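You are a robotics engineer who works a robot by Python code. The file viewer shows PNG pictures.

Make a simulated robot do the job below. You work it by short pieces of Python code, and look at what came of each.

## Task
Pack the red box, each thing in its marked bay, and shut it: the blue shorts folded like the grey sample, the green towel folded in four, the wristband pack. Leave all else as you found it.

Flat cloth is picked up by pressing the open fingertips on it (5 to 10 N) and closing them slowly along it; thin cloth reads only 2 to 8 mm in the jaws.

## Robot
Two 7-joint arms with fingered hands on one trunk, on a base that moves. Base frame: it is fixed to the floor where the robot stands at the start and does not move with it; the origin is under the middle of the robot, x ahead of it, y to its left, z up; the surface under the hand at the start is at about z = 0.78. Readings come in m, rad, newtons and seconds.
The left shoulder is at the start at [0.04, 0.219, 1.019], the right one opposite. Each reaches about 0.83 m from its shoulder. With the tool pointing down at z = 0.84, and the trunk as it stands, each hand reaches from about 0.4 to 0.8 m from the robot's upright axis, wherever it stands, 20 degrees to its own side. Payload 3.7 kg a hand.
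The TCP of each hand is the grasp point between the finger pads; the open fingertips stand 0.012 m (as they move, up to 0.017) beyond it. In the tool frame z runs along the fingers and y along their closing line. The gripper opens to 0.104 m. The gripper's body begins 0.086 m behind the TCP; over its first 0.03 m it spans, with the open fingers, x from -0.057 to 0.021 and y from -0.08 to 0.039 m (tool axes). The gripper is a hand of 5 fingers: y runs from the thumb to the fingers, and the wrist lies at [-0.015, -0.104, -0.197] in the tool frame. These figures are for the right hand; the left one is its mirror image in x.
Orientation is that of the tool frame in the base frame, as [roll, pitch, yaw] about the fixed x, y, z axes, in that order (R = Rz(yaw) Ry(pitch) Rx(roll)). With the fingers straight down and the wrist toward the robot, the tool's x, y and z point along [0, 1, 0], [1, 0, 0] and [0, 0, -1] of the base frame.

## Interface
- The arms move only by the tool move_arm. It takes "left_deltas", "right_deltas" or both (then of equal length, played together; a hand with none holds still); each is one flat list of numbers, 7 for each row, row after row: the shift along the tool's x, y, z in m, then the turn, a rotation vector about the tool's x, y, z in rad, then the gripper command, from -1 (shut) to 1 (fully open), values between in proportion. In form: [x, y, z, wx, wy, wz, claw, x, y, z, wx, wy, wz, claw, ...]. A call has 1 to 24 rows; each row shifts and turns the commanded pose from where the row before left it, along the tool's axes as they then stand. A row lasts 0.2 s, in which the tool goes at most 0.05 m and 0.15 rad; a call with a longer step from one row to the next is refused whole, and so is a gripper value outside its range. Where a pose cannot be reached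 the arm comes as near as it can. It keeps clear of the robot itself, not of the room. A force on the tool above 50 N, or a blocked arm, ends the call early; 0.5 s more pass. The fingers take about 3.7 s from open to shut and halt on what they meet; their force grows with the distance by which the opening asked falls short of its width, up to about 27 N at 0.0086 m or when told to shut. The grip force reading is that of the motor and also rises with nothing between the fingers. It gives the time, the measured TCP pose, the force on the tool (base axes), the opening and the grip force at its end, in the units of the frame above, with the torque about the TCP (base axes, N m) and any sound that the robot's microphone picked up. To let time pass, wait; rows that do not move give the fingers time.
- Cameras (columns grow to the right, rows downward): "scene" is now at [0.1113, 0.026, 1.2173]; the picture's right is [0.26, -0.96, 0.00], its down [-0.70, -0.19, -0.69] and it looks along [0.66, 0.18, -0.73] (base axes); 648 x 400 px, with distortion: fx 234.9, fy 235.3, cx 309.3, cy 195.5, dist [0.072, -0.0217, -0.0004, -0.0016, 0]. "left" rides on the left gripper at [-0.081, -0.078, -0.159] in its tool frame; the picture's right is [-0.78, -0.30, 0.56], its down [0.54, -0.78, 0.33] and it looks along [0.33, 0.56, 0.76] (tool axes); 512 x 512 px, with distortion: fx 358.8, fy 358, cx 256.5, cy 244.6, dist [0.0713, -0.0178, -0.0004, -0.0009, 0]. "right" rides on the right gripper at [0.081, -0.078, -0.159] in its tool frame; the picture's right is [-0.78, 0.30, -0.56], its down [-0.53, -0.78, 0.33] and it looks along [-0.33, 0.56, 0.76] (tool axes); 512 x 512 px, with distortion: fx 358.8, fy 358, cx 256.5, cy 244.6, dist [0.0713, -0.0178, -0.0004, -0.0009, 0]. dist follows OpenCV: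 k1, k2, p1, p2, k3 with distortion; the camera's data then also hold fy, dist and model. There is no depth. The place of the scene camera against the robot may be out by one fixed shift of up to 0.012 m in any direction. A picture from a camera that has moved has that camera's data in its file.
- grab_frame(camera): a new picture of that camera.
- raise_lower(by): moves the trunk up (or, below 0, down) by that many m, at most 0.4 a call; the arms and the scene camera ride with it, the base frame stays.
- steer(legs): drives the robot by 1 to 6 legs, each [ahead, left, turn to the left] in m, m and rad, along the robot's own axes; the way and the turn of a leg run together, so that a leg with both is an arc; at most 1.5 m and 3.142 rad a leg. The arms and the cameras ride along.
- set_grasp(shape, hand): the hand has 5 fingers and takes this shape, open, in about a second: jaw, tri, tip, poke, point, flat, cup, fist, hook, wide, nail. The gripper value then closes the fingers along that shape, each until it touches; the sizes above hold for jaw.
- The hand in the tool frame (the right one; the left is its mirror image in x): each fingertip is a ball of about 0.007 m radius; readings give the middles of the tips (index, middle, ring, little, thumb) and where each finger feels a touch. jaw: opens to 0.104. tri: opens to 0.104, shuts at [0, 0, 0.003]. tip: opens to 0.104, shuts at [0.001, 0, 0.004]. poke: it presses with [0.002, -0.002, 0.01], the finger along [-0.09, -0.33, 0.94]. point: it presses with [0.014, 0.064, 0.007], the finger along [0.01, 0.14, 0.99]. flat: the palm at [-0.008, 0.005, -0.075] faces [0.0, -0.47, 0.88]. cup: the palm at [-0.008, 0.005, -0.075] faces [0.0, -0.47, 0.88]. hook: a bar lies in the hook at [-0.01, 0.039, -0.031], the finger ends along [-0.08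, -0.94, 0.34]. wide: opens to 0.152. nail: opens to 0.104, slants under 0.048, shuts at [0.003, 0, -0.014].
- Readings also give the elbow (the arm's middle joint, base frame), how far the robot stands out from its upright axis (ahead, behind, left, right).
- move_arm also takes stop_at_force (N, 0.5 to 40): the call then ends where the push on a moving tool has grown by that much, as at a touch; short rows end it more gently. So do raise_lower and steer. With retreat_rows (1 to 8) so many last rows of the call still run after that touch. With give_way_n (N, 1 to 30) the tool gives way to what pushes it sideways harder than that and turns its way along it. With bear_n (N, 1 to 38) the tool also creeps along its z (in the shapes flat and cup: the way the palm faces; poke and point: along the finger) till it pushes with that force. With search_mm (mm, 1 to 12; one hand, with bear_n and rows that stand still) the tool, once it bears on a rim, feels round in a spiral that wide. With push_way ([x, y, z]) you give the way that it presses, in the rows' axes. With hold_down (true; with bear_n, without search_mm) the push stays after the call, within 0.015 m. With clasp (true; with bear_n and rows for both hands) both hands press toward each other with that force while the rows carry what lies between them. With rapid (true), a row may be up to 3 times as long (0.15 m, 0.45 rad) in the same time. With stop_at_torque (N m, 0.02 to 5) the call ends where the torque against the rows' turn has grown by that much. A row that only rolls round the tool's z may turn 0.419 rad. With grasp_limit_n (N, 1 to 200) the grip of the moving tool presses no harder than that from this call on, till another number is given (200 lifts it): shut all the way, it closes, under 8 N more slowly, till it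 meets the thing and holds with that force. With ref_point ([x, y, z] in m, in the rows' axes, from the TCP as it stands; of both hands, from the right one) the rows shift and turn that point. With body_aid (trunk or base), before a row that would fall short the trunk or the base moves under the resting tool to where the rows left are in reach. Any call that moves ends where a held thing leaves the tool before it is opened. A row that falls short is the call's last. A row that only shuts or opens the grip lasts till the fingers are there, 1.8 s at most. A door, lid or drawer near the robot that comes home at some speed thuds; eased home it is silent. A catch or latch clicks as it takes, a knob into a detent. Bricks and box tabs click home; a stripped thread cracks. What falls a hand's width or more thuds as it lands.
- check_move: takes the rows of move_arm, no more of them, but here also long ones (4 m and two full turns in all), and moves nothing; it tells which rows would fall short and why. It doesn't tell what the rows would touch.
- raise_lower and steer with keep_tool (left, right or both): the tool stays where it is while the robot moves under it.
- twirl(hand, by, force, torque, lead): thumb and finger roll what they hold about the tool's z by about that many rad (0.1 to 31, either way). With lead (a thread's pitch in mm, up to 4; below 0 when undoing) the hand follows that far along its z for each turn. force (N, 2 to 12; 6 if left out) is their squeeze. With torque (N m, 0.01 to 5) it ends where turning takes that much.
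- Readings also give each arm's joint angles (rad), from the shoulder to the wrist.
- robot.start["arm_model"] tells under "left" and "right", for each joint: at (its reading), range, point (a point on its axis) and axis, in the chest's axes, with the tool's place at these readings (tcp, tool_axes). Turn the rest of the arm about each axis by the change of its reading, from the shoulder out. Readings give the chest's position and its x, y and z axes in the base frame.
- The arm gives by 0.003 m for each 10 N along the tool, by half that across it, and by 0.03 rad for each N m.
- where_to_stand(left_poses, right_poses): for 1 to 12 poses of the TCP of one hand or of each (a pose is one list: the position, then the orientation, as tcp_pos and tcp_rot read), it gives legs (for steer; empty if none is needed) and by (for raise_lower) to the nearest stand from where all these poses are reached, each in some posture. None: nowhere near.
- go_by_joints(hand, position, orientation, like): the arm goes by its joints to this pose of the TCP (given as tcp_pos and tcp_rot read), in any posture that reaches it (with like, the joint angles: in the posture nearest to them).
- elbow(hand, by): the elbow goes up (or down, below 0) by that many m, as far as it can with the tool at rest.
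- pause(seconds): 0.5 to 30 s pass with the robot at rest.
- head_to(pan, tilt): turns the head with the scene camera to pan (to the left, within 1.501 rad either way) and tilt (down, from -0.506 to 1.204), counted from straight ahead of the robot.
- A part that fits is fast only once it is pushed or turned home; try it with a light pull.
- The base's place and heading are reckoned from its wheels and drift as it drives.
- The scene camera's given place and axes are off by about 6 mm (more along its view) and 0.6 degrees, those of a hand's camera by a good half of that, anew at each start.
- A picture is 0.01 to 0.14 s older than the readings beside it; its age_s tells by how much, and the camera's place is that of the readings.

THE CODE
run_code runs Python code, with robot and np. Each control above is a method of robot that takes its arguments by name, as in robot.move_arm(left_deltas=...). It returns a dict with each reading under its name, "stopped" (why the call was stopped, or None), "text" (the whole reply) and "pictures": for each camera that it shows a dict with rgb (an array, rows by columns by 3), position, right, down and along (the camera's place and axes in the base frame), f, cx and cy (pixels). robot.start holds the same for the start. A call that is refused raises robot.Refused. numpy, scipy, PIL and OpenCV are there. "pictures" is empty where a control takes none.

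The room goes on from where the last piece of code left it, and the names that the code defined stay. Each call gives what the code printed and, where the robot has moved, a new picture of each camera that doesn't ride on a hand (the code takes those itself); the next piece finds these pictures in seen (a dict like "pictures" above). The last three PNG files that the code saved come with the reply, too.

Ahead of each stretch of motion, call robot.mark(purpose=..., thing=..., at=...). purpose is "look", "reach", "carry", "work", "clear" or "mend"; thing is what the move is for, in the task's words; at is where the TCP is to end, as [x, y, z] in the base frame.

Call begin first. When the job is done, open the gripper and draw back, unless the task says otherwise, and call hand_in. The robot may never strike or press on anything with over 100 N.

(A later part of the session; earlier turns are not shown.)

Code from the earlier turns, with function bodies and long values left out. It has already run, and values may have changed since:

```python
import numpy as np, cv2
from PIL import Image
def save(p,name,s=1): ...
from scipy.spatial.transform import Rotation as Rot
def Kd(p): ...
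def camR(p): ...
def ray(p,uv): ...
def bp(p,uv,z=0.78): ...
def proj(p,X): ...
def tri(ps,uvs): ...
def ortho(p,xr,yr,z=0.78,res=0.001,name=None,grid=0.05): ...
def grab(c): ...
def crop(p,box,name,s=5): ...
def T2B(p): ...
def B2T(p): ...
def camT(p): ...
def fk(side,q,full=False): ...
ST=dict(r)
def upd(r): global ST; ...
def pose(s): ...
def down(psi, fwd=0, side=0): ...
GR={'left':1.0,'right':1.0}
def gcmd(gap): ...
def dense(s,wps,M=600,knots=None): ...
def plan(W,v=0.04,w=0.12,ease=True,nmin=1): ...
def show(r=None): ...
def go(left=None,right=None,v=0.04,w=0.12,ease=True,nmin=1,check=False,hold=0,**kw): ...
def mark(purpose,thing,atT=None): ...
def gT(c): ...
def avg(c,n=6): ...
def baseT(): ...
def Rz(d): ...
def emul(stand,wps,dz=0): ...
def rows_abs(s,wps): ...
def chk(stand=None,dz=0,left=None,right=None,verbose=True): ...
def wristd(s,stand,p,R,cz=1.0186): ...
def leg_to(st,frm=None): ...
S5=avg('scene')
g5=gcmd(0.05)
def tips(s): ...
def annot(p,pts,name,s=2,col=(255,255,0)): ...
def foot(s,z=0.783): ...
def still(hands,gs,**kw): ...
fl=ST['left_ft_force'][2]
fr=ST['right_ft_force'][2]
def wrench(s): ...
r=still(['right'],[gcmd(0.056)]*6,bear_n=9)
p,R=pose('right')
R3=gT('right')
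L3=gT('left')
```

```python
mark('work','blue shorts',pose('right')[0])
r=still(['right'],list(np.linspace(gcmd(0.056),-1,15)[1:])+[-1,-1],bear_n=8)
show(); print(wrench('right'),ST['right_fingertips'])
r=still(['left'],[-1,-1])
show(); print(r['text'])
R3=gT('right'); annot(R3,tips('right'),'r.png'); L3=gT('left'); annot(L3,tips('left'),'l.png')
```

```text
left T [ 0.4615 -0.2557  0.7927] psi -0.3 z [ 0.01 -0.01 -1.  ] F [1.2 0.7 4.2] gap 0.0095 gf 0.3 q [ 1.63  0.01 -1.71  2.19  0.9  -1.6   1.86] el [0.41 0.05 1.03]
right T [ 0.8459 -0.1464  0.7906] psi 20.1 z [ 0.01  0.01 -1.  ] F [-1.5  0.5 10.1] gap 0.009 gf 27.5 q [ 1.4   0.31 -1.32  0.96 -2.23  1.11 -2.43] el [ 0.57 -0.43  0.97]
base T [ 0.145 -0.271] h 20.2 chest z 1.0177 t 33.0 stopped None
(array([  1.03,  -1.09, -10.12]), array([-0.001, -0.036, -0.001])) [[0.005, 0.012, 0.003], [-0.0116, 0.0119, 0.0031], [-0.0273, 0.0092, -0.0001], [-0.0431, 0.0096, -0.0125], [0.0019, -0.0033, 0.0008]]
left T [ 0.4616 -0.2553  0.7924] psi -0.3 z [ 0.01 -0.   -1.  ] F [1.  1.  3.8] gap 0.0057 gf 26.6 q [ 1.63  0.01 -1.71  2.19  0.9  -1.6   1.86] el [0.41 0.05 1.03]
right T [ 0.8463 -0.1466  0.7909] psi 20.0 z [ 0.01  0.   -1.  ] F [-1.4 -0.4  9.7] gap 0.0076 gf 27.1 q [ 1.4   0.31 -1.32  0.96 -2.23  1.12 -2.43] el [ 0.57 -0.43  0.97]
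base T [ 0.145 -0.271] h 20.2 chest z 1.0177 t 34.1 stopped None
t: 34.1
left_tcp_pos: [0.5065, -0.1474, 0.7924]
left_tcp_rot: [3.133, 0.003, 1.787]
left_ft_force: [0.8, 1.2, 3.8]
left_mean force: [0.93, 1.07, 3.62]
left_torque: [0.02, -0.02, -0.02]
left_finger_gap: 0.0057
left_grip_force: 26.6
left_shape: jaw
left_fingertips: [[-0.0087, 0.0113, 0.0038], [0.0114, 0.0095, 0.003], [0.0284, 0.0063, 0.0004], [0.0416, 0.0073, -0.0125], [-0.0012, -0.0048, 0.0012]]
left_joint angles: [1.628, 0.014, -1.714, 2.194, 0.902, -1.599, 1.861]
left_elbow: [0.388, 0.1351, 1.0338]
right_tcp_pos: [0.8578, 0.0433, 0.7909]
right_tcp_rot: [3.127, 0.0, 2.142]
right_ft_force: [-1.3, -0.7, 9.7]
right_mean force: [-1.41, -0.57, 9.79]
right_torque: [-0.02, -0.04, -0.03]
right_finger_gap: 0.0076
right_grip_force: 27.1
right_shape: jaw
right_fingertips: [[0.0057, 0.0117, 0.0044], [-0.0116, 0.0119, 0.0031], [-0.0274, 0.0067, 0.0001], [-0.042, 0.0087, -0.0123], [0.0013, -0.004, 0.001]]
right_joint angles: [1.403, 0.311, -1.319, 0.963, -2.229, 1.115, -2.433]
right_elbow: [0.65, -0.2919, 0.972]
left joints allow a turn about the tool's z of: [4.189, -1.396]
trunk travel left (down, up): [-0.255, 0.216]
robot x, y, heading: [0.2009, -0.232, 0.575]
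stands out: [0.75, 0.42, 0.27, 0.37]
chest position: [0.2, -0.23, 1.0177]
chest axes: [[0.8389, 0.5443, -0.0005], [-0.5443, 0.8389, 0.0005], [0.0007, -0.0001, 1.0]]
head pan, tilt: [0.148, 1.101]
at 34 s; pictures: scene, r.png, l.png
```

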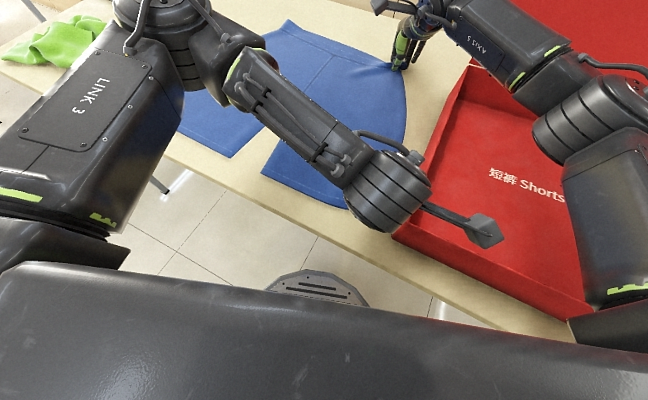

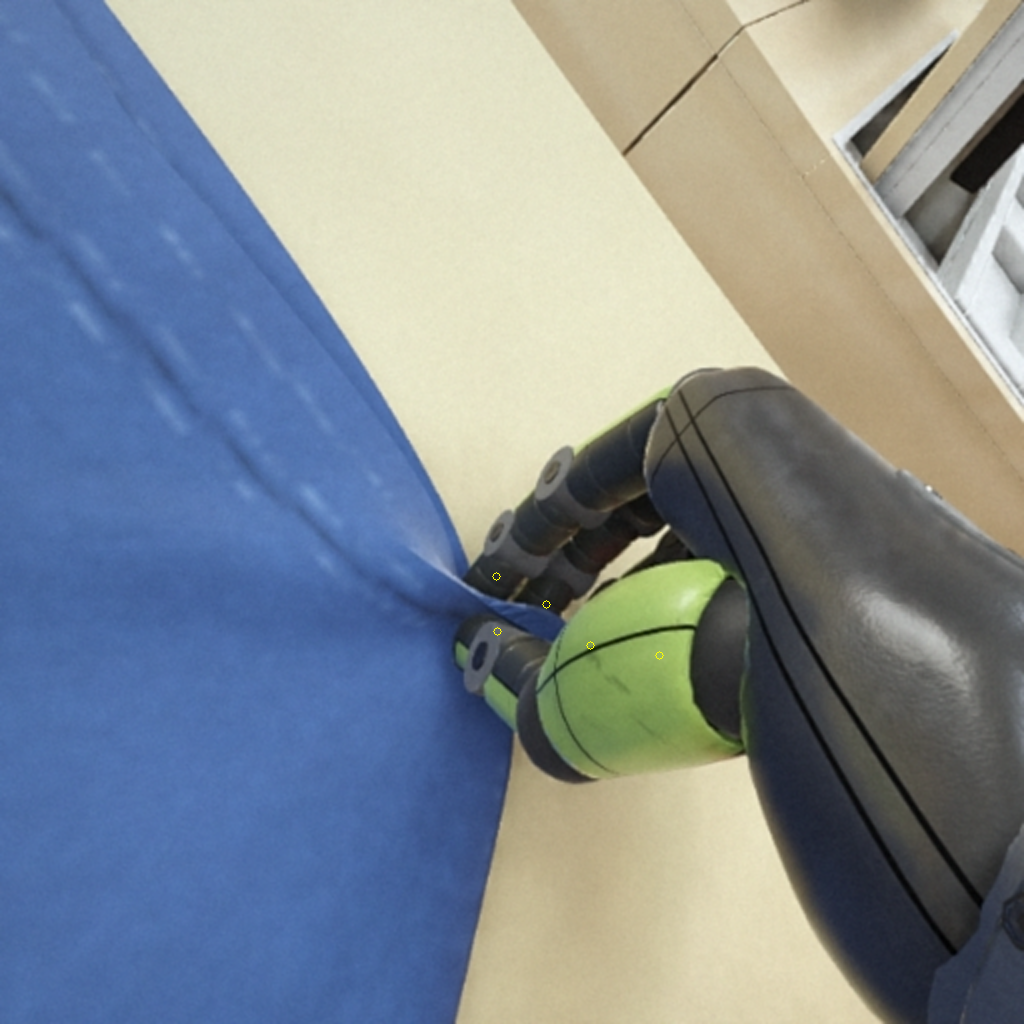

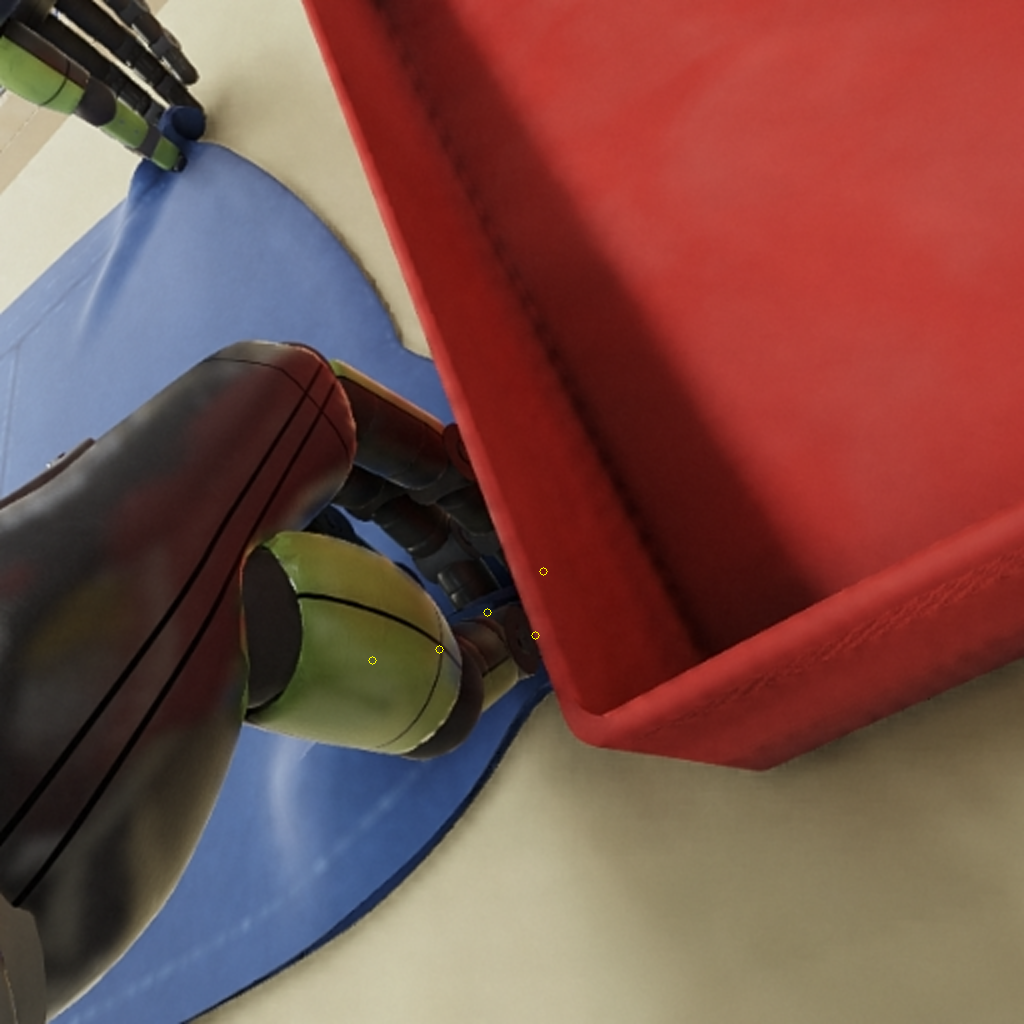

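```python
S7=avg('scene',3)
a=ortho(S7,(0.3,1.0),(-0.35,0.45)); b=ortho(S5,(0.3,1.0),(-0.35,0.45))
Image.fromarray(np.concatenate([a,b],1)).save('o0.png')
a=ortho(L3,(0.3,1.0),(-0.35,0.45)); b=ortho(R3,(0.3,1.0),(-0.35,0.45))
Image.fromarray(np.concatenate([a,b],1)).save('o1.png')
```

```text
at 34 s; pictures: o0.png, o1.png
```

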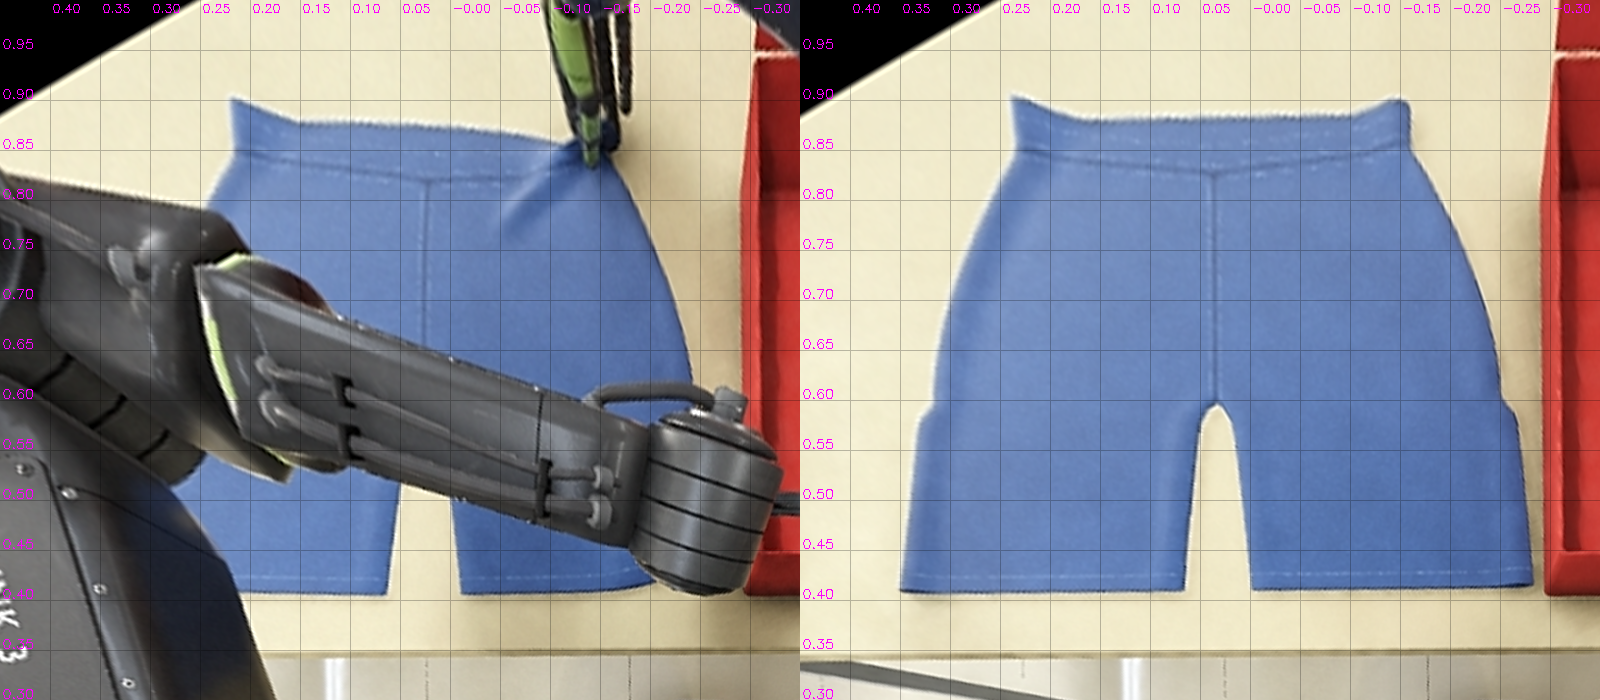

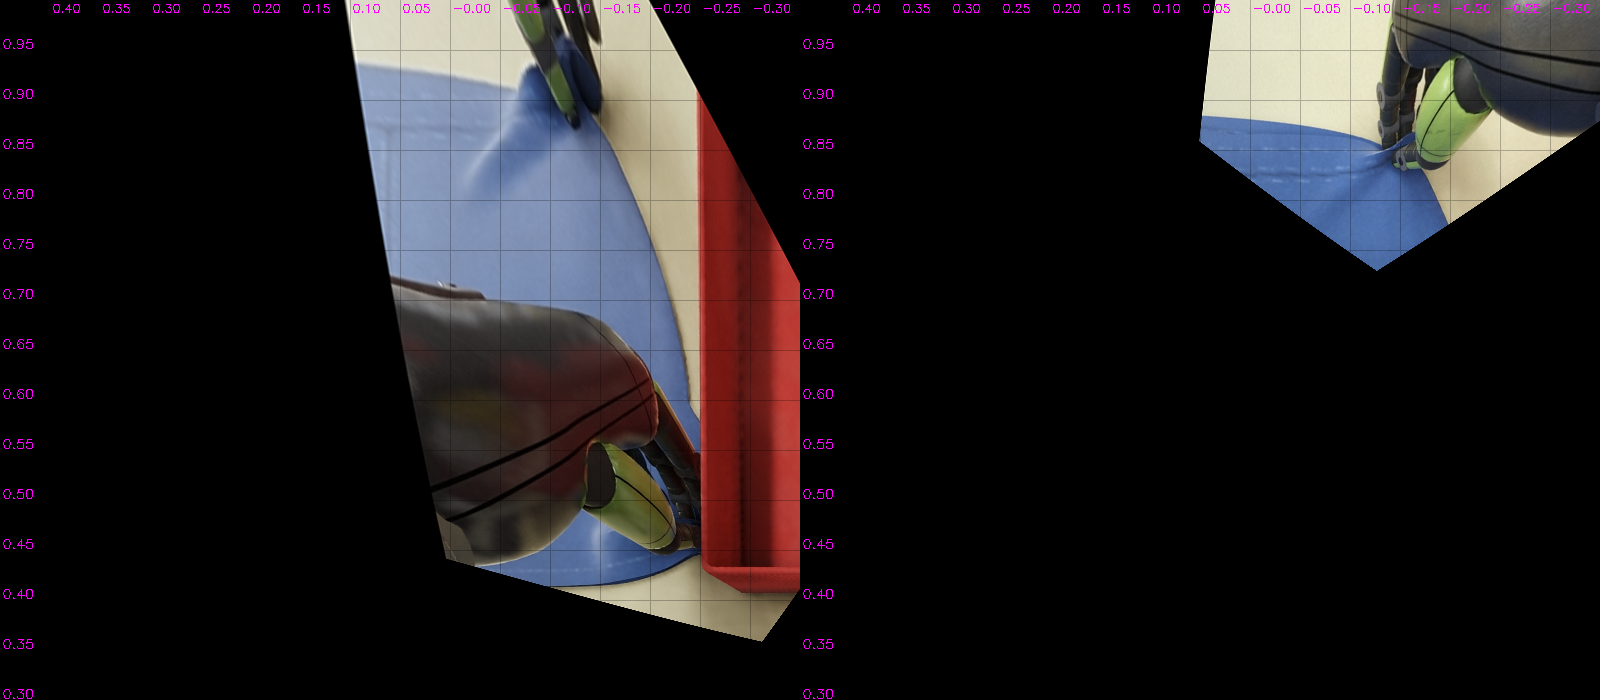

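```python
GR['left']=GR['right']=-1
vc=0.025
def arc(u,r,th,z0=0.792): return (u,vc-r*np.cos(np.radians(th)),z0+r*np.sin(np.radians(th)))
Lw=[(arc(0.461,0.275,12),down(0)),(arc(0.461,0.272,30),down(0,0,-3)),(arc(0.461,0.27,50),down(0,5,-8)),(arc(0.461,0.27,70),down(0,10,-12))]
Rw=[(arc(0.846,0.168,12),down(20,3)),(arc(0.846,0.165,30),down(18,12,-3)),(arc(0.846,0.162,50),down(16,22,-8)),(arc(0.846,0.16,70),down(14,30,-12))]
r=go(left=Lw,right=Rw,check=True)
print(wristd('right',baseT(),*Rw[-1]),wristd('left',baseT(),*Lw[-1]))
if 'every row' in r['text']:
    mark('work','blue shorts',Lw[-1][0])
    go(left=Lw,right=Rw,v=0.028); show()
    save(gT('left'),'l.png',2); save(gT('right'),'r.png',2)
```

```text
11 rows; every row is in reach
left fingertips at the last pose, as now bent (base frame): [[0.478, 0.029, 1.044], [0.473, 0.048, 1.041], [0.465, 0.064, 1.038], [0.46, 0.08, 1.048], [0.46, 0.033, 1.043]]
right fingertips at the last pose, as now bent (base frame): [[0.84, 0.169, 0.937], [0.847, 0.154, 0.941], [0.85, 0.137, 0.945], [0.851, 0.125, 0.959], [0.829, 0.157, 0.933]]
(np.float64(0.567), array([0.55, 0.01, 1.06])) (np.float64(0.295), array([0.26, 0.18, 1.21]))
left T [ 0.4611 -0.0651  1.0433] psi 2.1 z [ 0.17 -0.21 -0.96] F [ 2.  -0.1 -1.3] gap 0.0015 gf 26.8 q [ 1.83  0.82 -1.01  2.27  1.51 -1.53  1.24] el [0.24 0.23 1.09]
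right T [ 0.8452 -0.0275  0.9369] psi 21.2 z [ 0.53 -0.06 -0.85] F [-2.7 -0.2  0.4] gap 0.0034 gf 26.8 q [ 1.68  0.02 -1.63  0.92 -2.58  1.15 -2.01] el [ 0.55 -0.34  1.05]
base T [ 0.145 -0.271] h 20.2 chest z 1.0171 t 37.4 stopped None
at 38 s; pictures: scene, l.png, r.png
```

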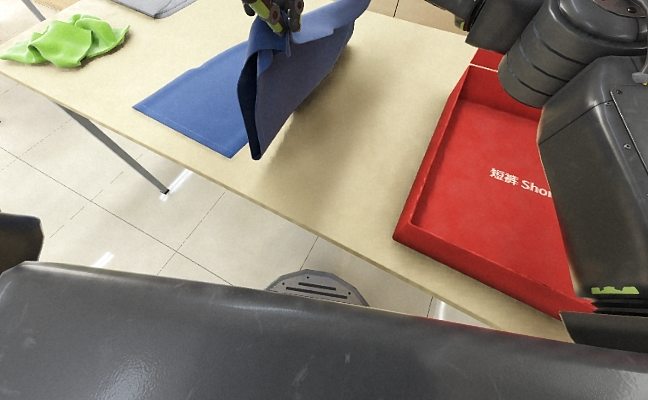

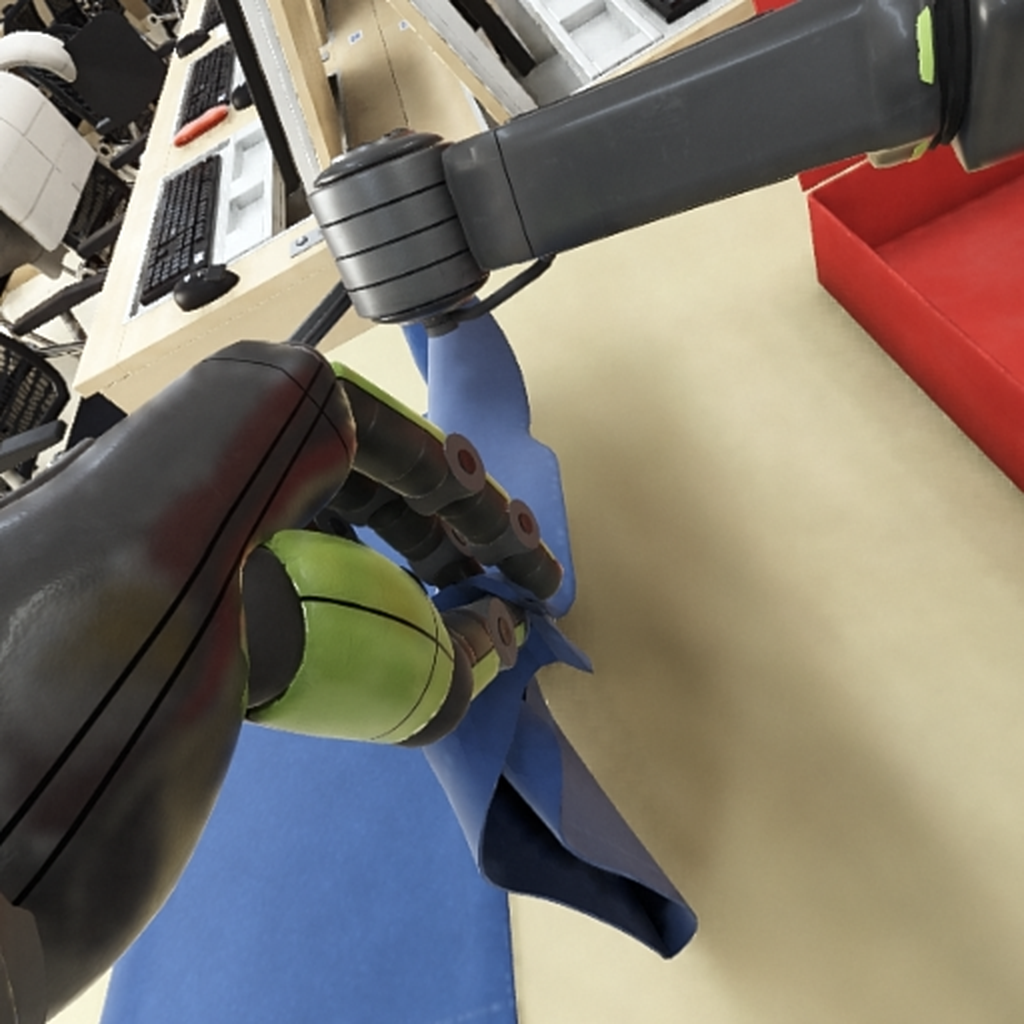

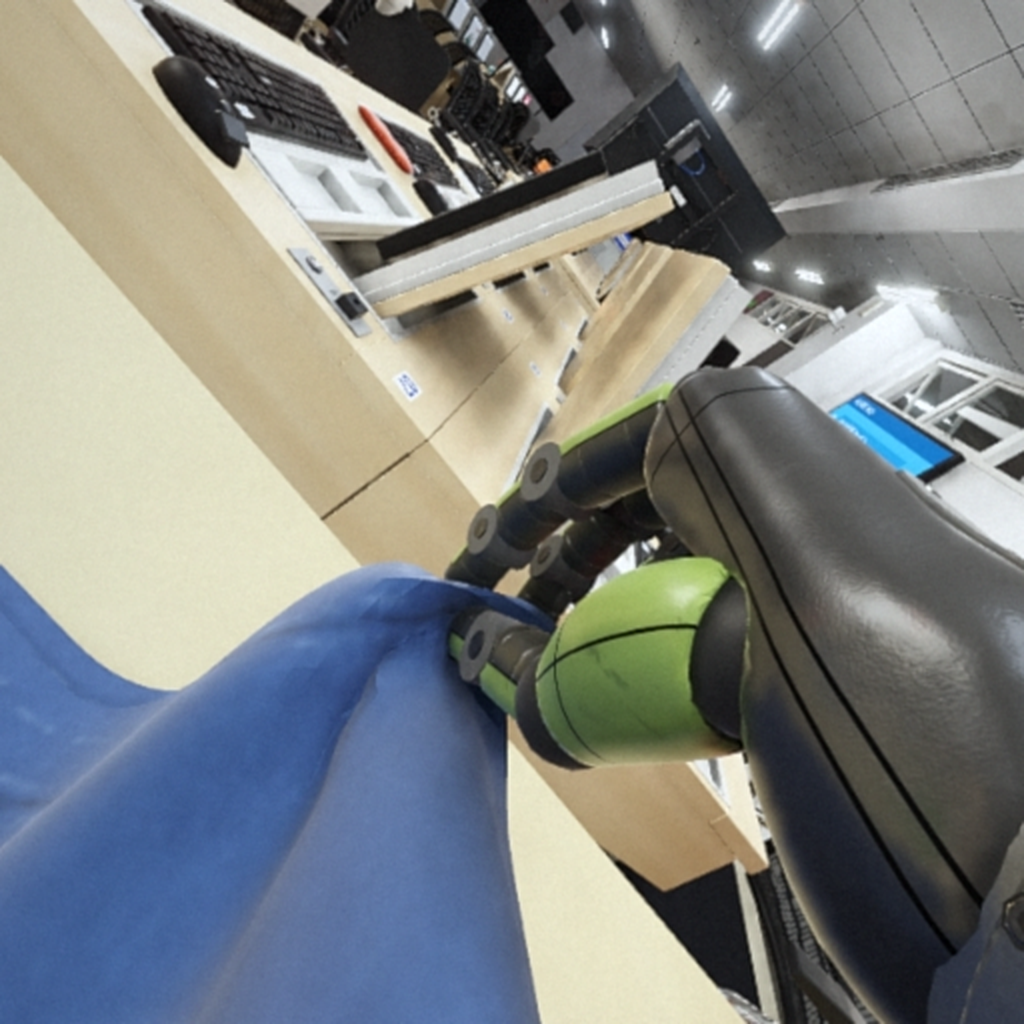

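```python
b=baseT()
mark('work','blue shorts',(0.461,0.07,1.043))
upd(robot.steer(legs=[leg_to((b[0],b[1]+0.135,b[2]))])); show()
save(gT('left'),'l.png',2); save(gT('right'),'r.png',2)
S8=gT('scene'); ortho(S8,(0.3,1.0),(-0.35,0.55),name='o0.png')
pl,Rl=pose('left'); pr,Rr=pose('right')
for stand in [(0.145,-0.04,20),(0.145,0.0,20),(0.14,-0.03,25)]:
    Lw=[(pl,Rl),(arc(0.461,0.27,130),down(0,8,-22)),(arc(0.461,0.275,172),down(0,5,-30))]
    Rw=[(pr,Rr),(arc(0.846,0.16,140),down(14,28,-20)),(arc(0.846,0.165,172),down(12,25,-28))]
    print(wristd('left',stand,pl,Rl),wristd('right',stand,*Rw[-1])); chk(stand,left=Lw,right=Rw)
```

```text
left T [0.4616 0.0676 1.0432] psi 1.9 z [ 0.17 -0.21 -0.96] F [ 2.5  0.1 -1.3] gap 0.0015 gf 27.1 q [ 1.82  0.82 -1.01  2.27  1.5  -1.53  1.24] el [0.24 0.37 1.08]
right T [0.8459 0.1045 0.9367] psi 21.1 z [ 0.53 -0.06 -0.85] F [-2.9 -0.1  0.2] gap 0.0034 gf 27.2 q [ 1.68  0.02 -1.63  0.92 -2.58  1.15 -2.01] el [ 0.55 -0.2   1.05]
base T [ 0.145 -0.135] h 20.2 chest z 1.0171 t 39.8 stopped None
(np.float64(0.297), array([0.22, 0.09, 1.21])) (np.float64(0.597), array([0.57, 0.05, 0.94]))
(0.145, -0.04, 20) every row is in reach
(np.float64(0.308), array([0.21, 0.05, 1.21])) (np.float64(0.569), array([0.55, 0.01, 0.94]))
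(0.145, 0.0, 20) every row is in reach
(np.float64(0.316), array([0.23, 0.06, 1.21])) (np.float64(0.575), array([ 0.57, -0.01,  0.94]))
(0.14, -0.03, 25) every row is in reach
at 42 s; pictures: scene, l.png, r.png, o0.png
```

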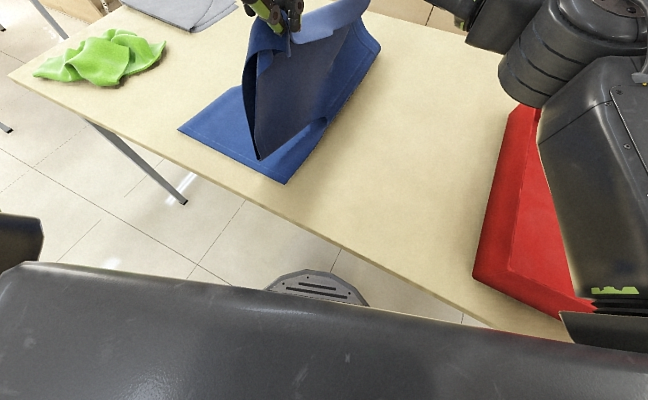

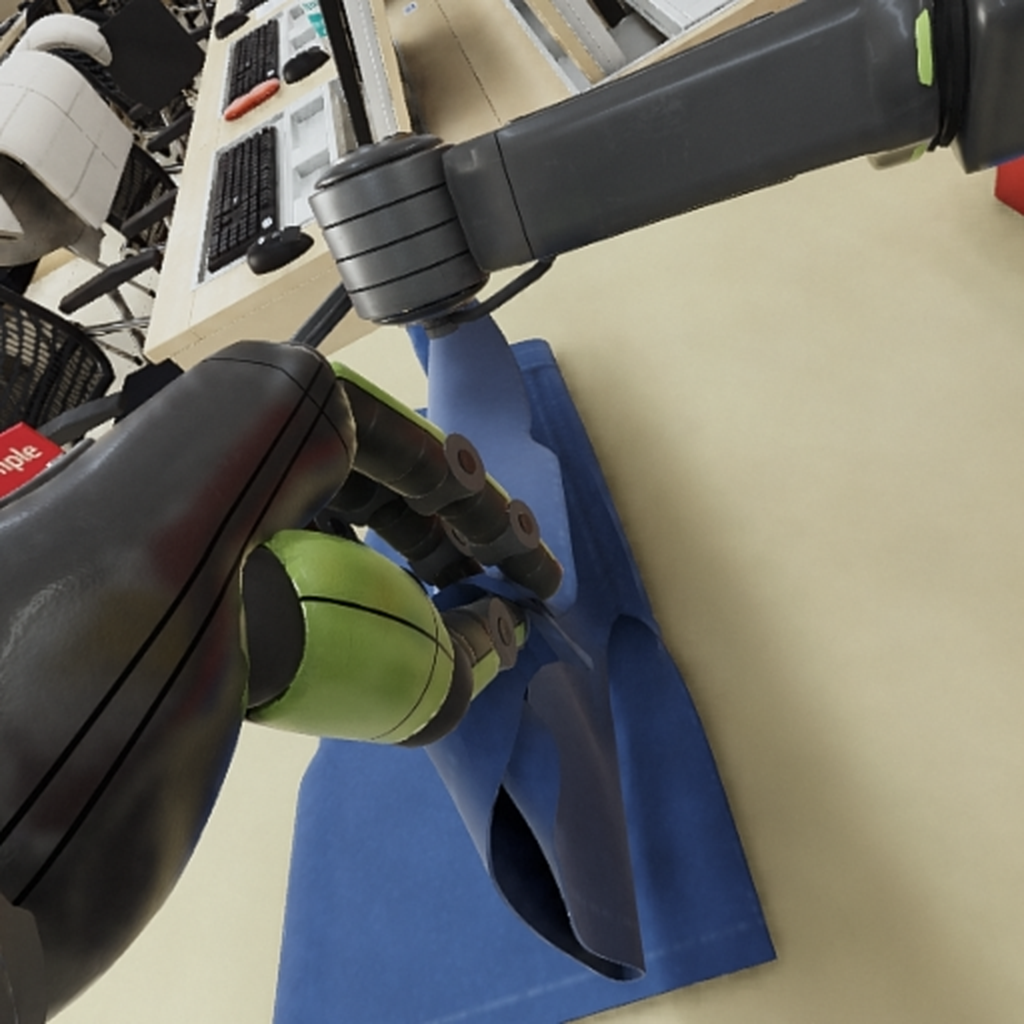

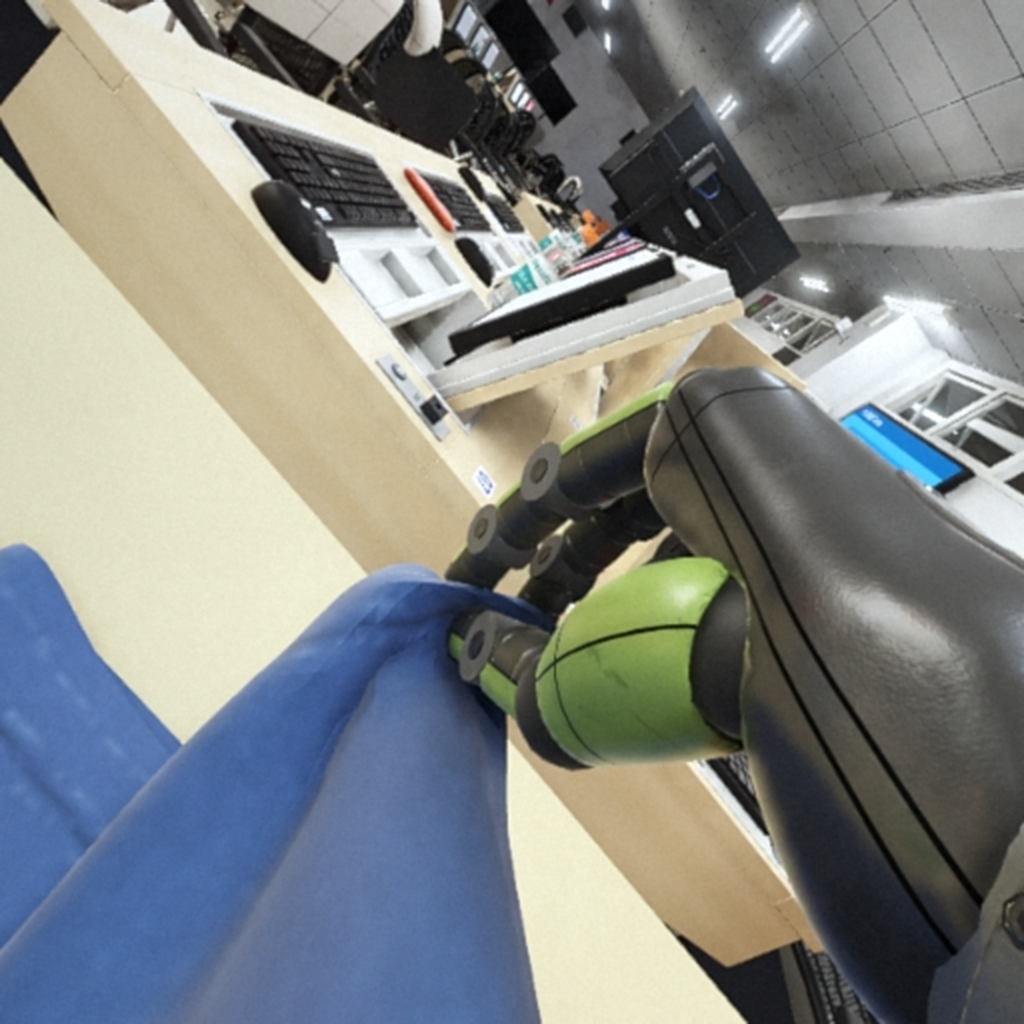

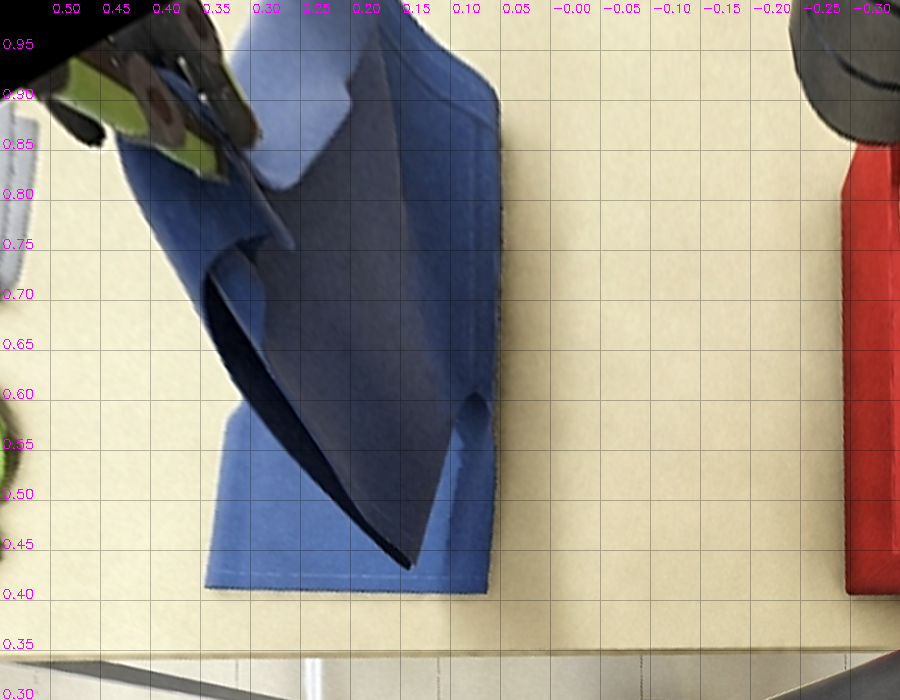

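```python
L4=avg('left',3); S8=avg('scene',3)
crop(S8,(160,0,400,200),'c1.png',6)
print(tri([L4,S8],[(644/2-.5,976/2-.5),(259.5,159.5)]))
print('lower inner corner',tri([L4,S8],[(776/2-.5,958/2-.5),(285.5,184.5)]))
print('crotch',tri([L4,S8],[(635/2-.5,616/2-.5),(323,116.5)]))
ortho(L4,(0.3,1.0),(-0.15,0.45),name='o1.png',res=0.0008)
```

```text
(array([0.41743277, 0.12323437, 0.8116481 ]), [0.00049681226821722, 0.0004968122682172428])
lower inner corner (array([0.41654103, 0.07005738, 0.75909961]), [0.0013148399306607762, 0.0013148399306608808])
crotch (array([0.59706885, 0.0721674 , 0.79223317]), [0.0021078857662395973, 0.002107885766239475])
at 42 s; pictures: c1.png, o1.png
```

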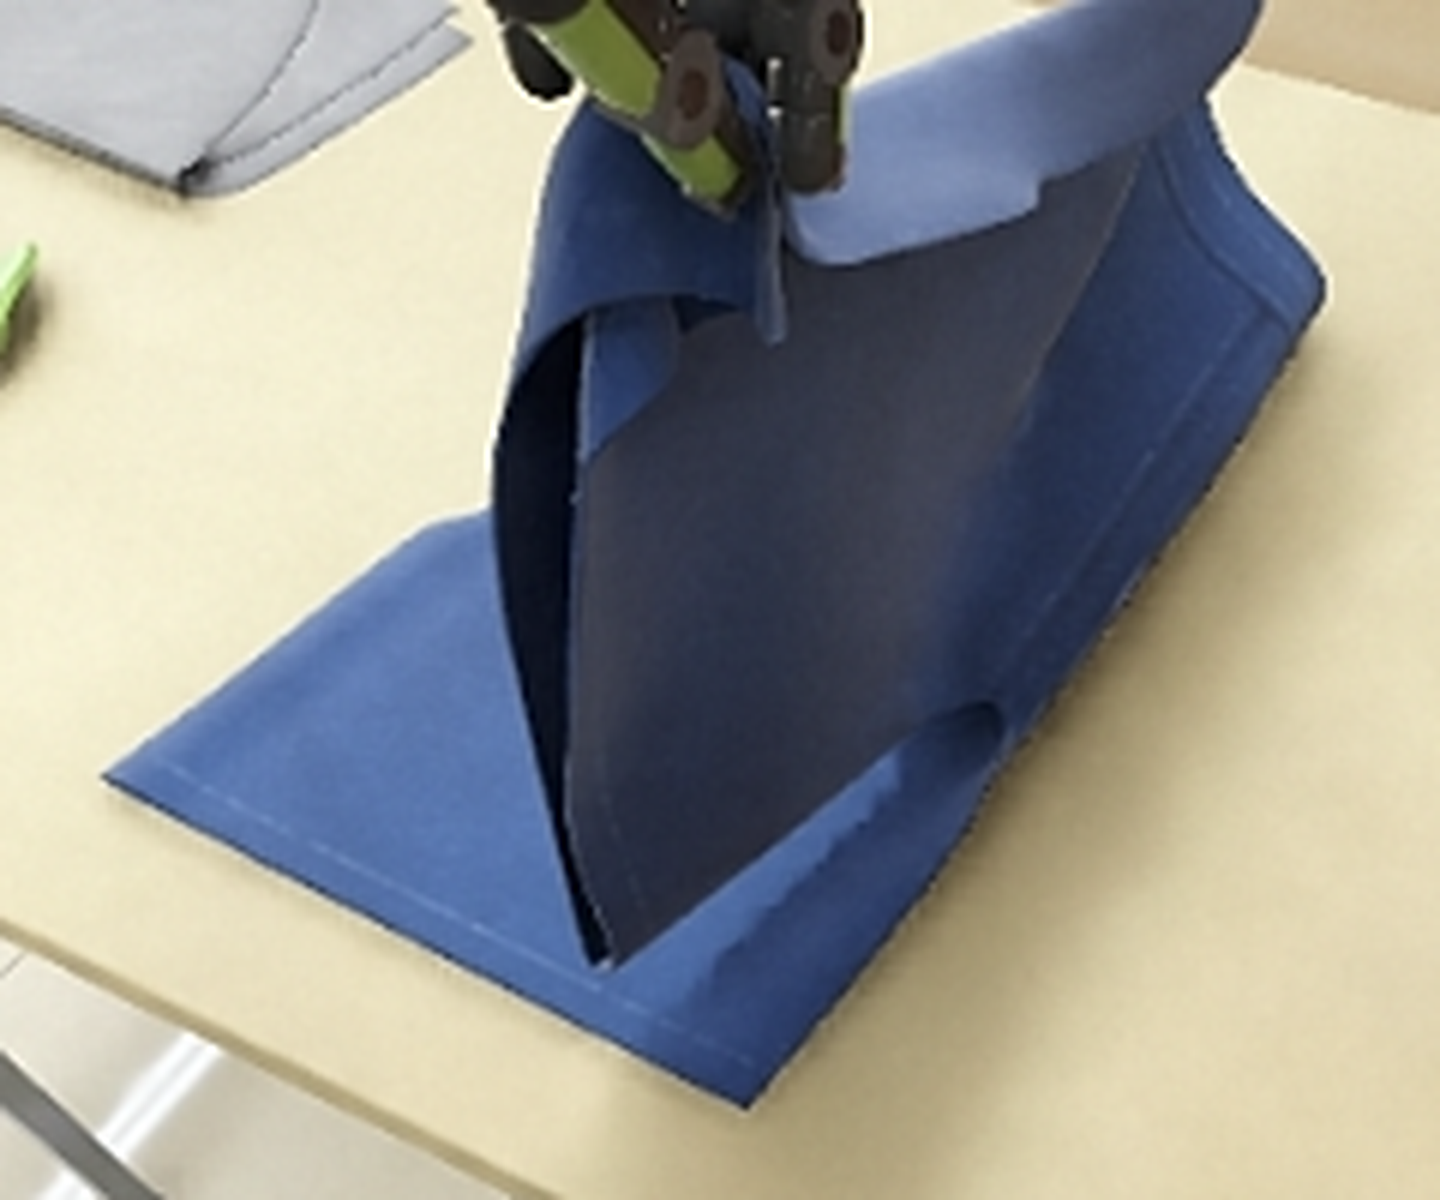

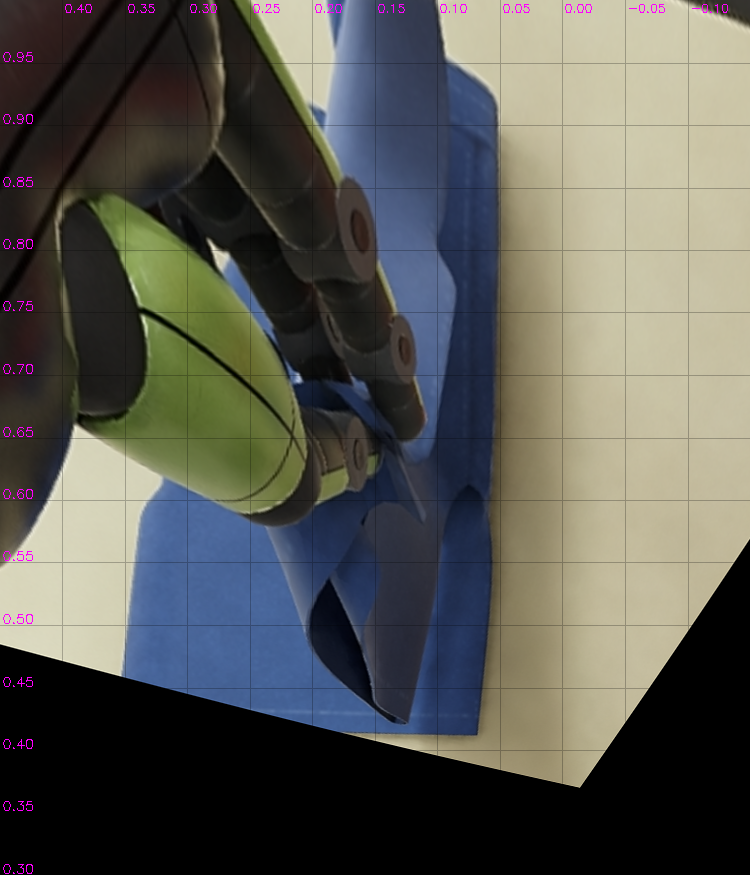

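```python
def Ru(t): return Rot.from_euler('x',-t,degrees=True).as_matrix()
Lw1=[((0.465,0.055,1.03),Ru(35)@down(0,8)),((0.465,0.08,1.01),Ru(55)@down(0,8)),((0.465,0.165,0.965),Ru(62)@down(0,5))]
Rw1=[((0.843,0.09,0.925),Ru(14)@down(20,30)),((0.843,0.085,0.912),Ru(16)@down(20,30)),((0.843,0.095,0.905),Ru(18)@down(20,30))]
print([wristd('right',baseT(),*w)[0] for w in Rw1],[wristd('left',baseT(),*w) for w in Lw1])
go(left=Lw1,right=Rw1,check=True)
Lw2=[((0.462,0.225,0.915),Ru(65)@down(0,3)),((0.461,0.267,0.845),Ru(65)@down(0,0))]
Rw2=[((0.843,0.13,0.885),Ru(45)@down(15,25)),((0.843,0.158,0.845),Ru(62)@down(10,20))]
for stand in [(0.13,0.2,10),(0.13,0.25,5),(0.14,0.16,15),(0.12,0.2,18)]:
    print(wristd('left',stand,*Lw1[-1]),wristd('left',stand,*Lw2[-1]),wristd('right',stand,*Rw2[-1])); chk(stand,left=Lw1[-1:]+Lw2,right=Rw1[-1:]+Rw2)
p,R=Rw2[-1]; print('cam R',p+R@[0.081,-0.078,-0.159]); p,R=Lw2[-1]; print('L little',p+R@[0.05,0.01,-0.012],p+R@[0.058,0.03,-0.09])
```

```text
[np.float64(0.555), np.float64(0.554), np.float64(0.564)] [(np.float64(0.286), array([0.28, 0.22, 1.17])), (np.float64(0.286), array([0.31, 0.28, 1.1 ])), (np.float64(0.347), array([0.35, 0.37, 1.04]))]
11 rows; every row is in reach
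left fingertips at the last pose, as now bent (base frame): [[0.428, 0.256, 0.972], [0.431, 0.267, 0.952], [0.421, 0.274, 0.941], [0.415, 0.292, 0.934], [0.418, 0.263, 0.961]]
right fingertips at the last pose, as now bent (base frame): [[0.807, 0.291, 0.903], [0.818, 0.274, 0.909], [0.821, 0.257, 0.914], [0.823, 0.246, 0.93], [0.799, 0.278, 0.902]]
(np.float64(0.23), array([0.23, 0.1 , 1.04])) (np.float64(0.25), array([0.27, 0.21, 0.91])) (np.float64(0.555), array([ 0.56, -0.03,  0.95]))
(0.13, 0.2, 10) left hand would fall short: row 2, 3 (row 2: joint 4 at its end (1 is at the shoulder); short by 0.066 m and 0.052 rad; another posture of the arm reaches the last pose; with body_aid the robot looks for a place from which the rows are in reach)
(np.float64(0.236), array([0.22, 0.07, 1.04])) (np.float64(0.232), array([0.24, 0.18, 0.91])) (np.float64(0.551), array([ 0.55, -0.03,  0.95]))
(0.13, 0.25, 5) left hand would fall short: row 2, 3 (row 2: joint 4 at its end (1 is at the shoulder); short by 0.058 m and 0.052 rad; another posture of the arm reaches the last pose; with body_aid the robot looks for a place from which the rows are in reach)
(np.float64(0.228), array([0.24, 0.12, 1.04])) (np.float64(0.266), array([0.29, 0.23, 0.91])) (np.float64(0.549), array([ 0.55, -0.03,  0.95]))
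(0.14, 0.16, 15) left hand would fall short: row 2 (row 2: joint 4 at its end (1 is at the shoulder); short by 0.069 m and 0.052 rad; another posture of the arm reaches the last pose; with body_aid the robot looks for a place from which the rows are in reach)
(np.float64(0.268), array([0.26, 0.06, 1.04])) (np.float64(0.288), array([0.3 , 0.17, 0.91])) (np.float64(0.533), array([ 0.56, -0.11,  0.95]))
(0.12, 0.2, 18) every row is in reach
cam R [0.70319697 0.29340816 0.85176345]
L little [0.471      0.29900661 0.80475603] [0.491      0.37307956 0.83046979]
at 42 s; pictures: scene
```

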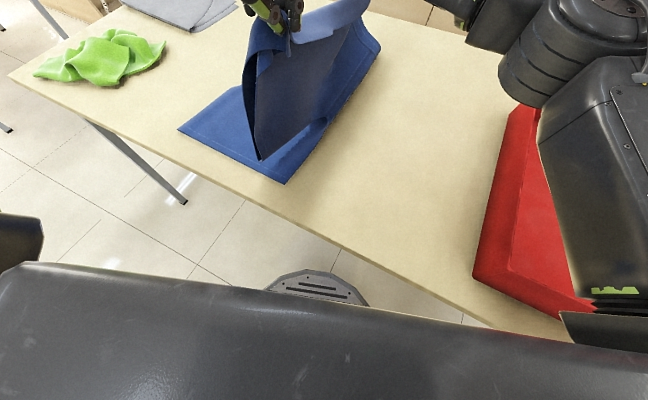

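```python
mark('work','blue shorts',Lw1[-1][0])
go(left=Lw1,right=Rw1,v=0.025,w=0.09); show()
S9=gT('scene'); crop(S9,(100,0,400,210),'c1.png',5); save(gT('left'),'l.png',1.5); ortho(S9,(0.3,1.0),(-0.15,0.55),name='o0.png')
```

```text
left T [0.4655 0.1622 0.965 ] psi 4.1 z [ 0.08 -0.88 -0.47] F [-0.8 -0.9 -0.4] gap 0.0015 gf 26.8 q [ 0.91  1.38 -0.75  2.08  2.24 -0.74  0.48] el [0.06 0.4  0.98]
right T [0.8435 0.0926 0.9048] psi 27.9 z [ 0.47 -0.11 -0.88] F [-1.4  0.3 -0.3] gap 0.0034 gf 27.1 q [ 1.66  0.06 -1.65  0.95 -2.49  1.09 -2.16] el [ 0.55 -0.22  1.04]
base T [ 0.145 -0.134] h 20.1 chest z 1.0171 t 47.3 stopped None
at 48 s; pictures: scene, c1.png, l.png, o0.png
```

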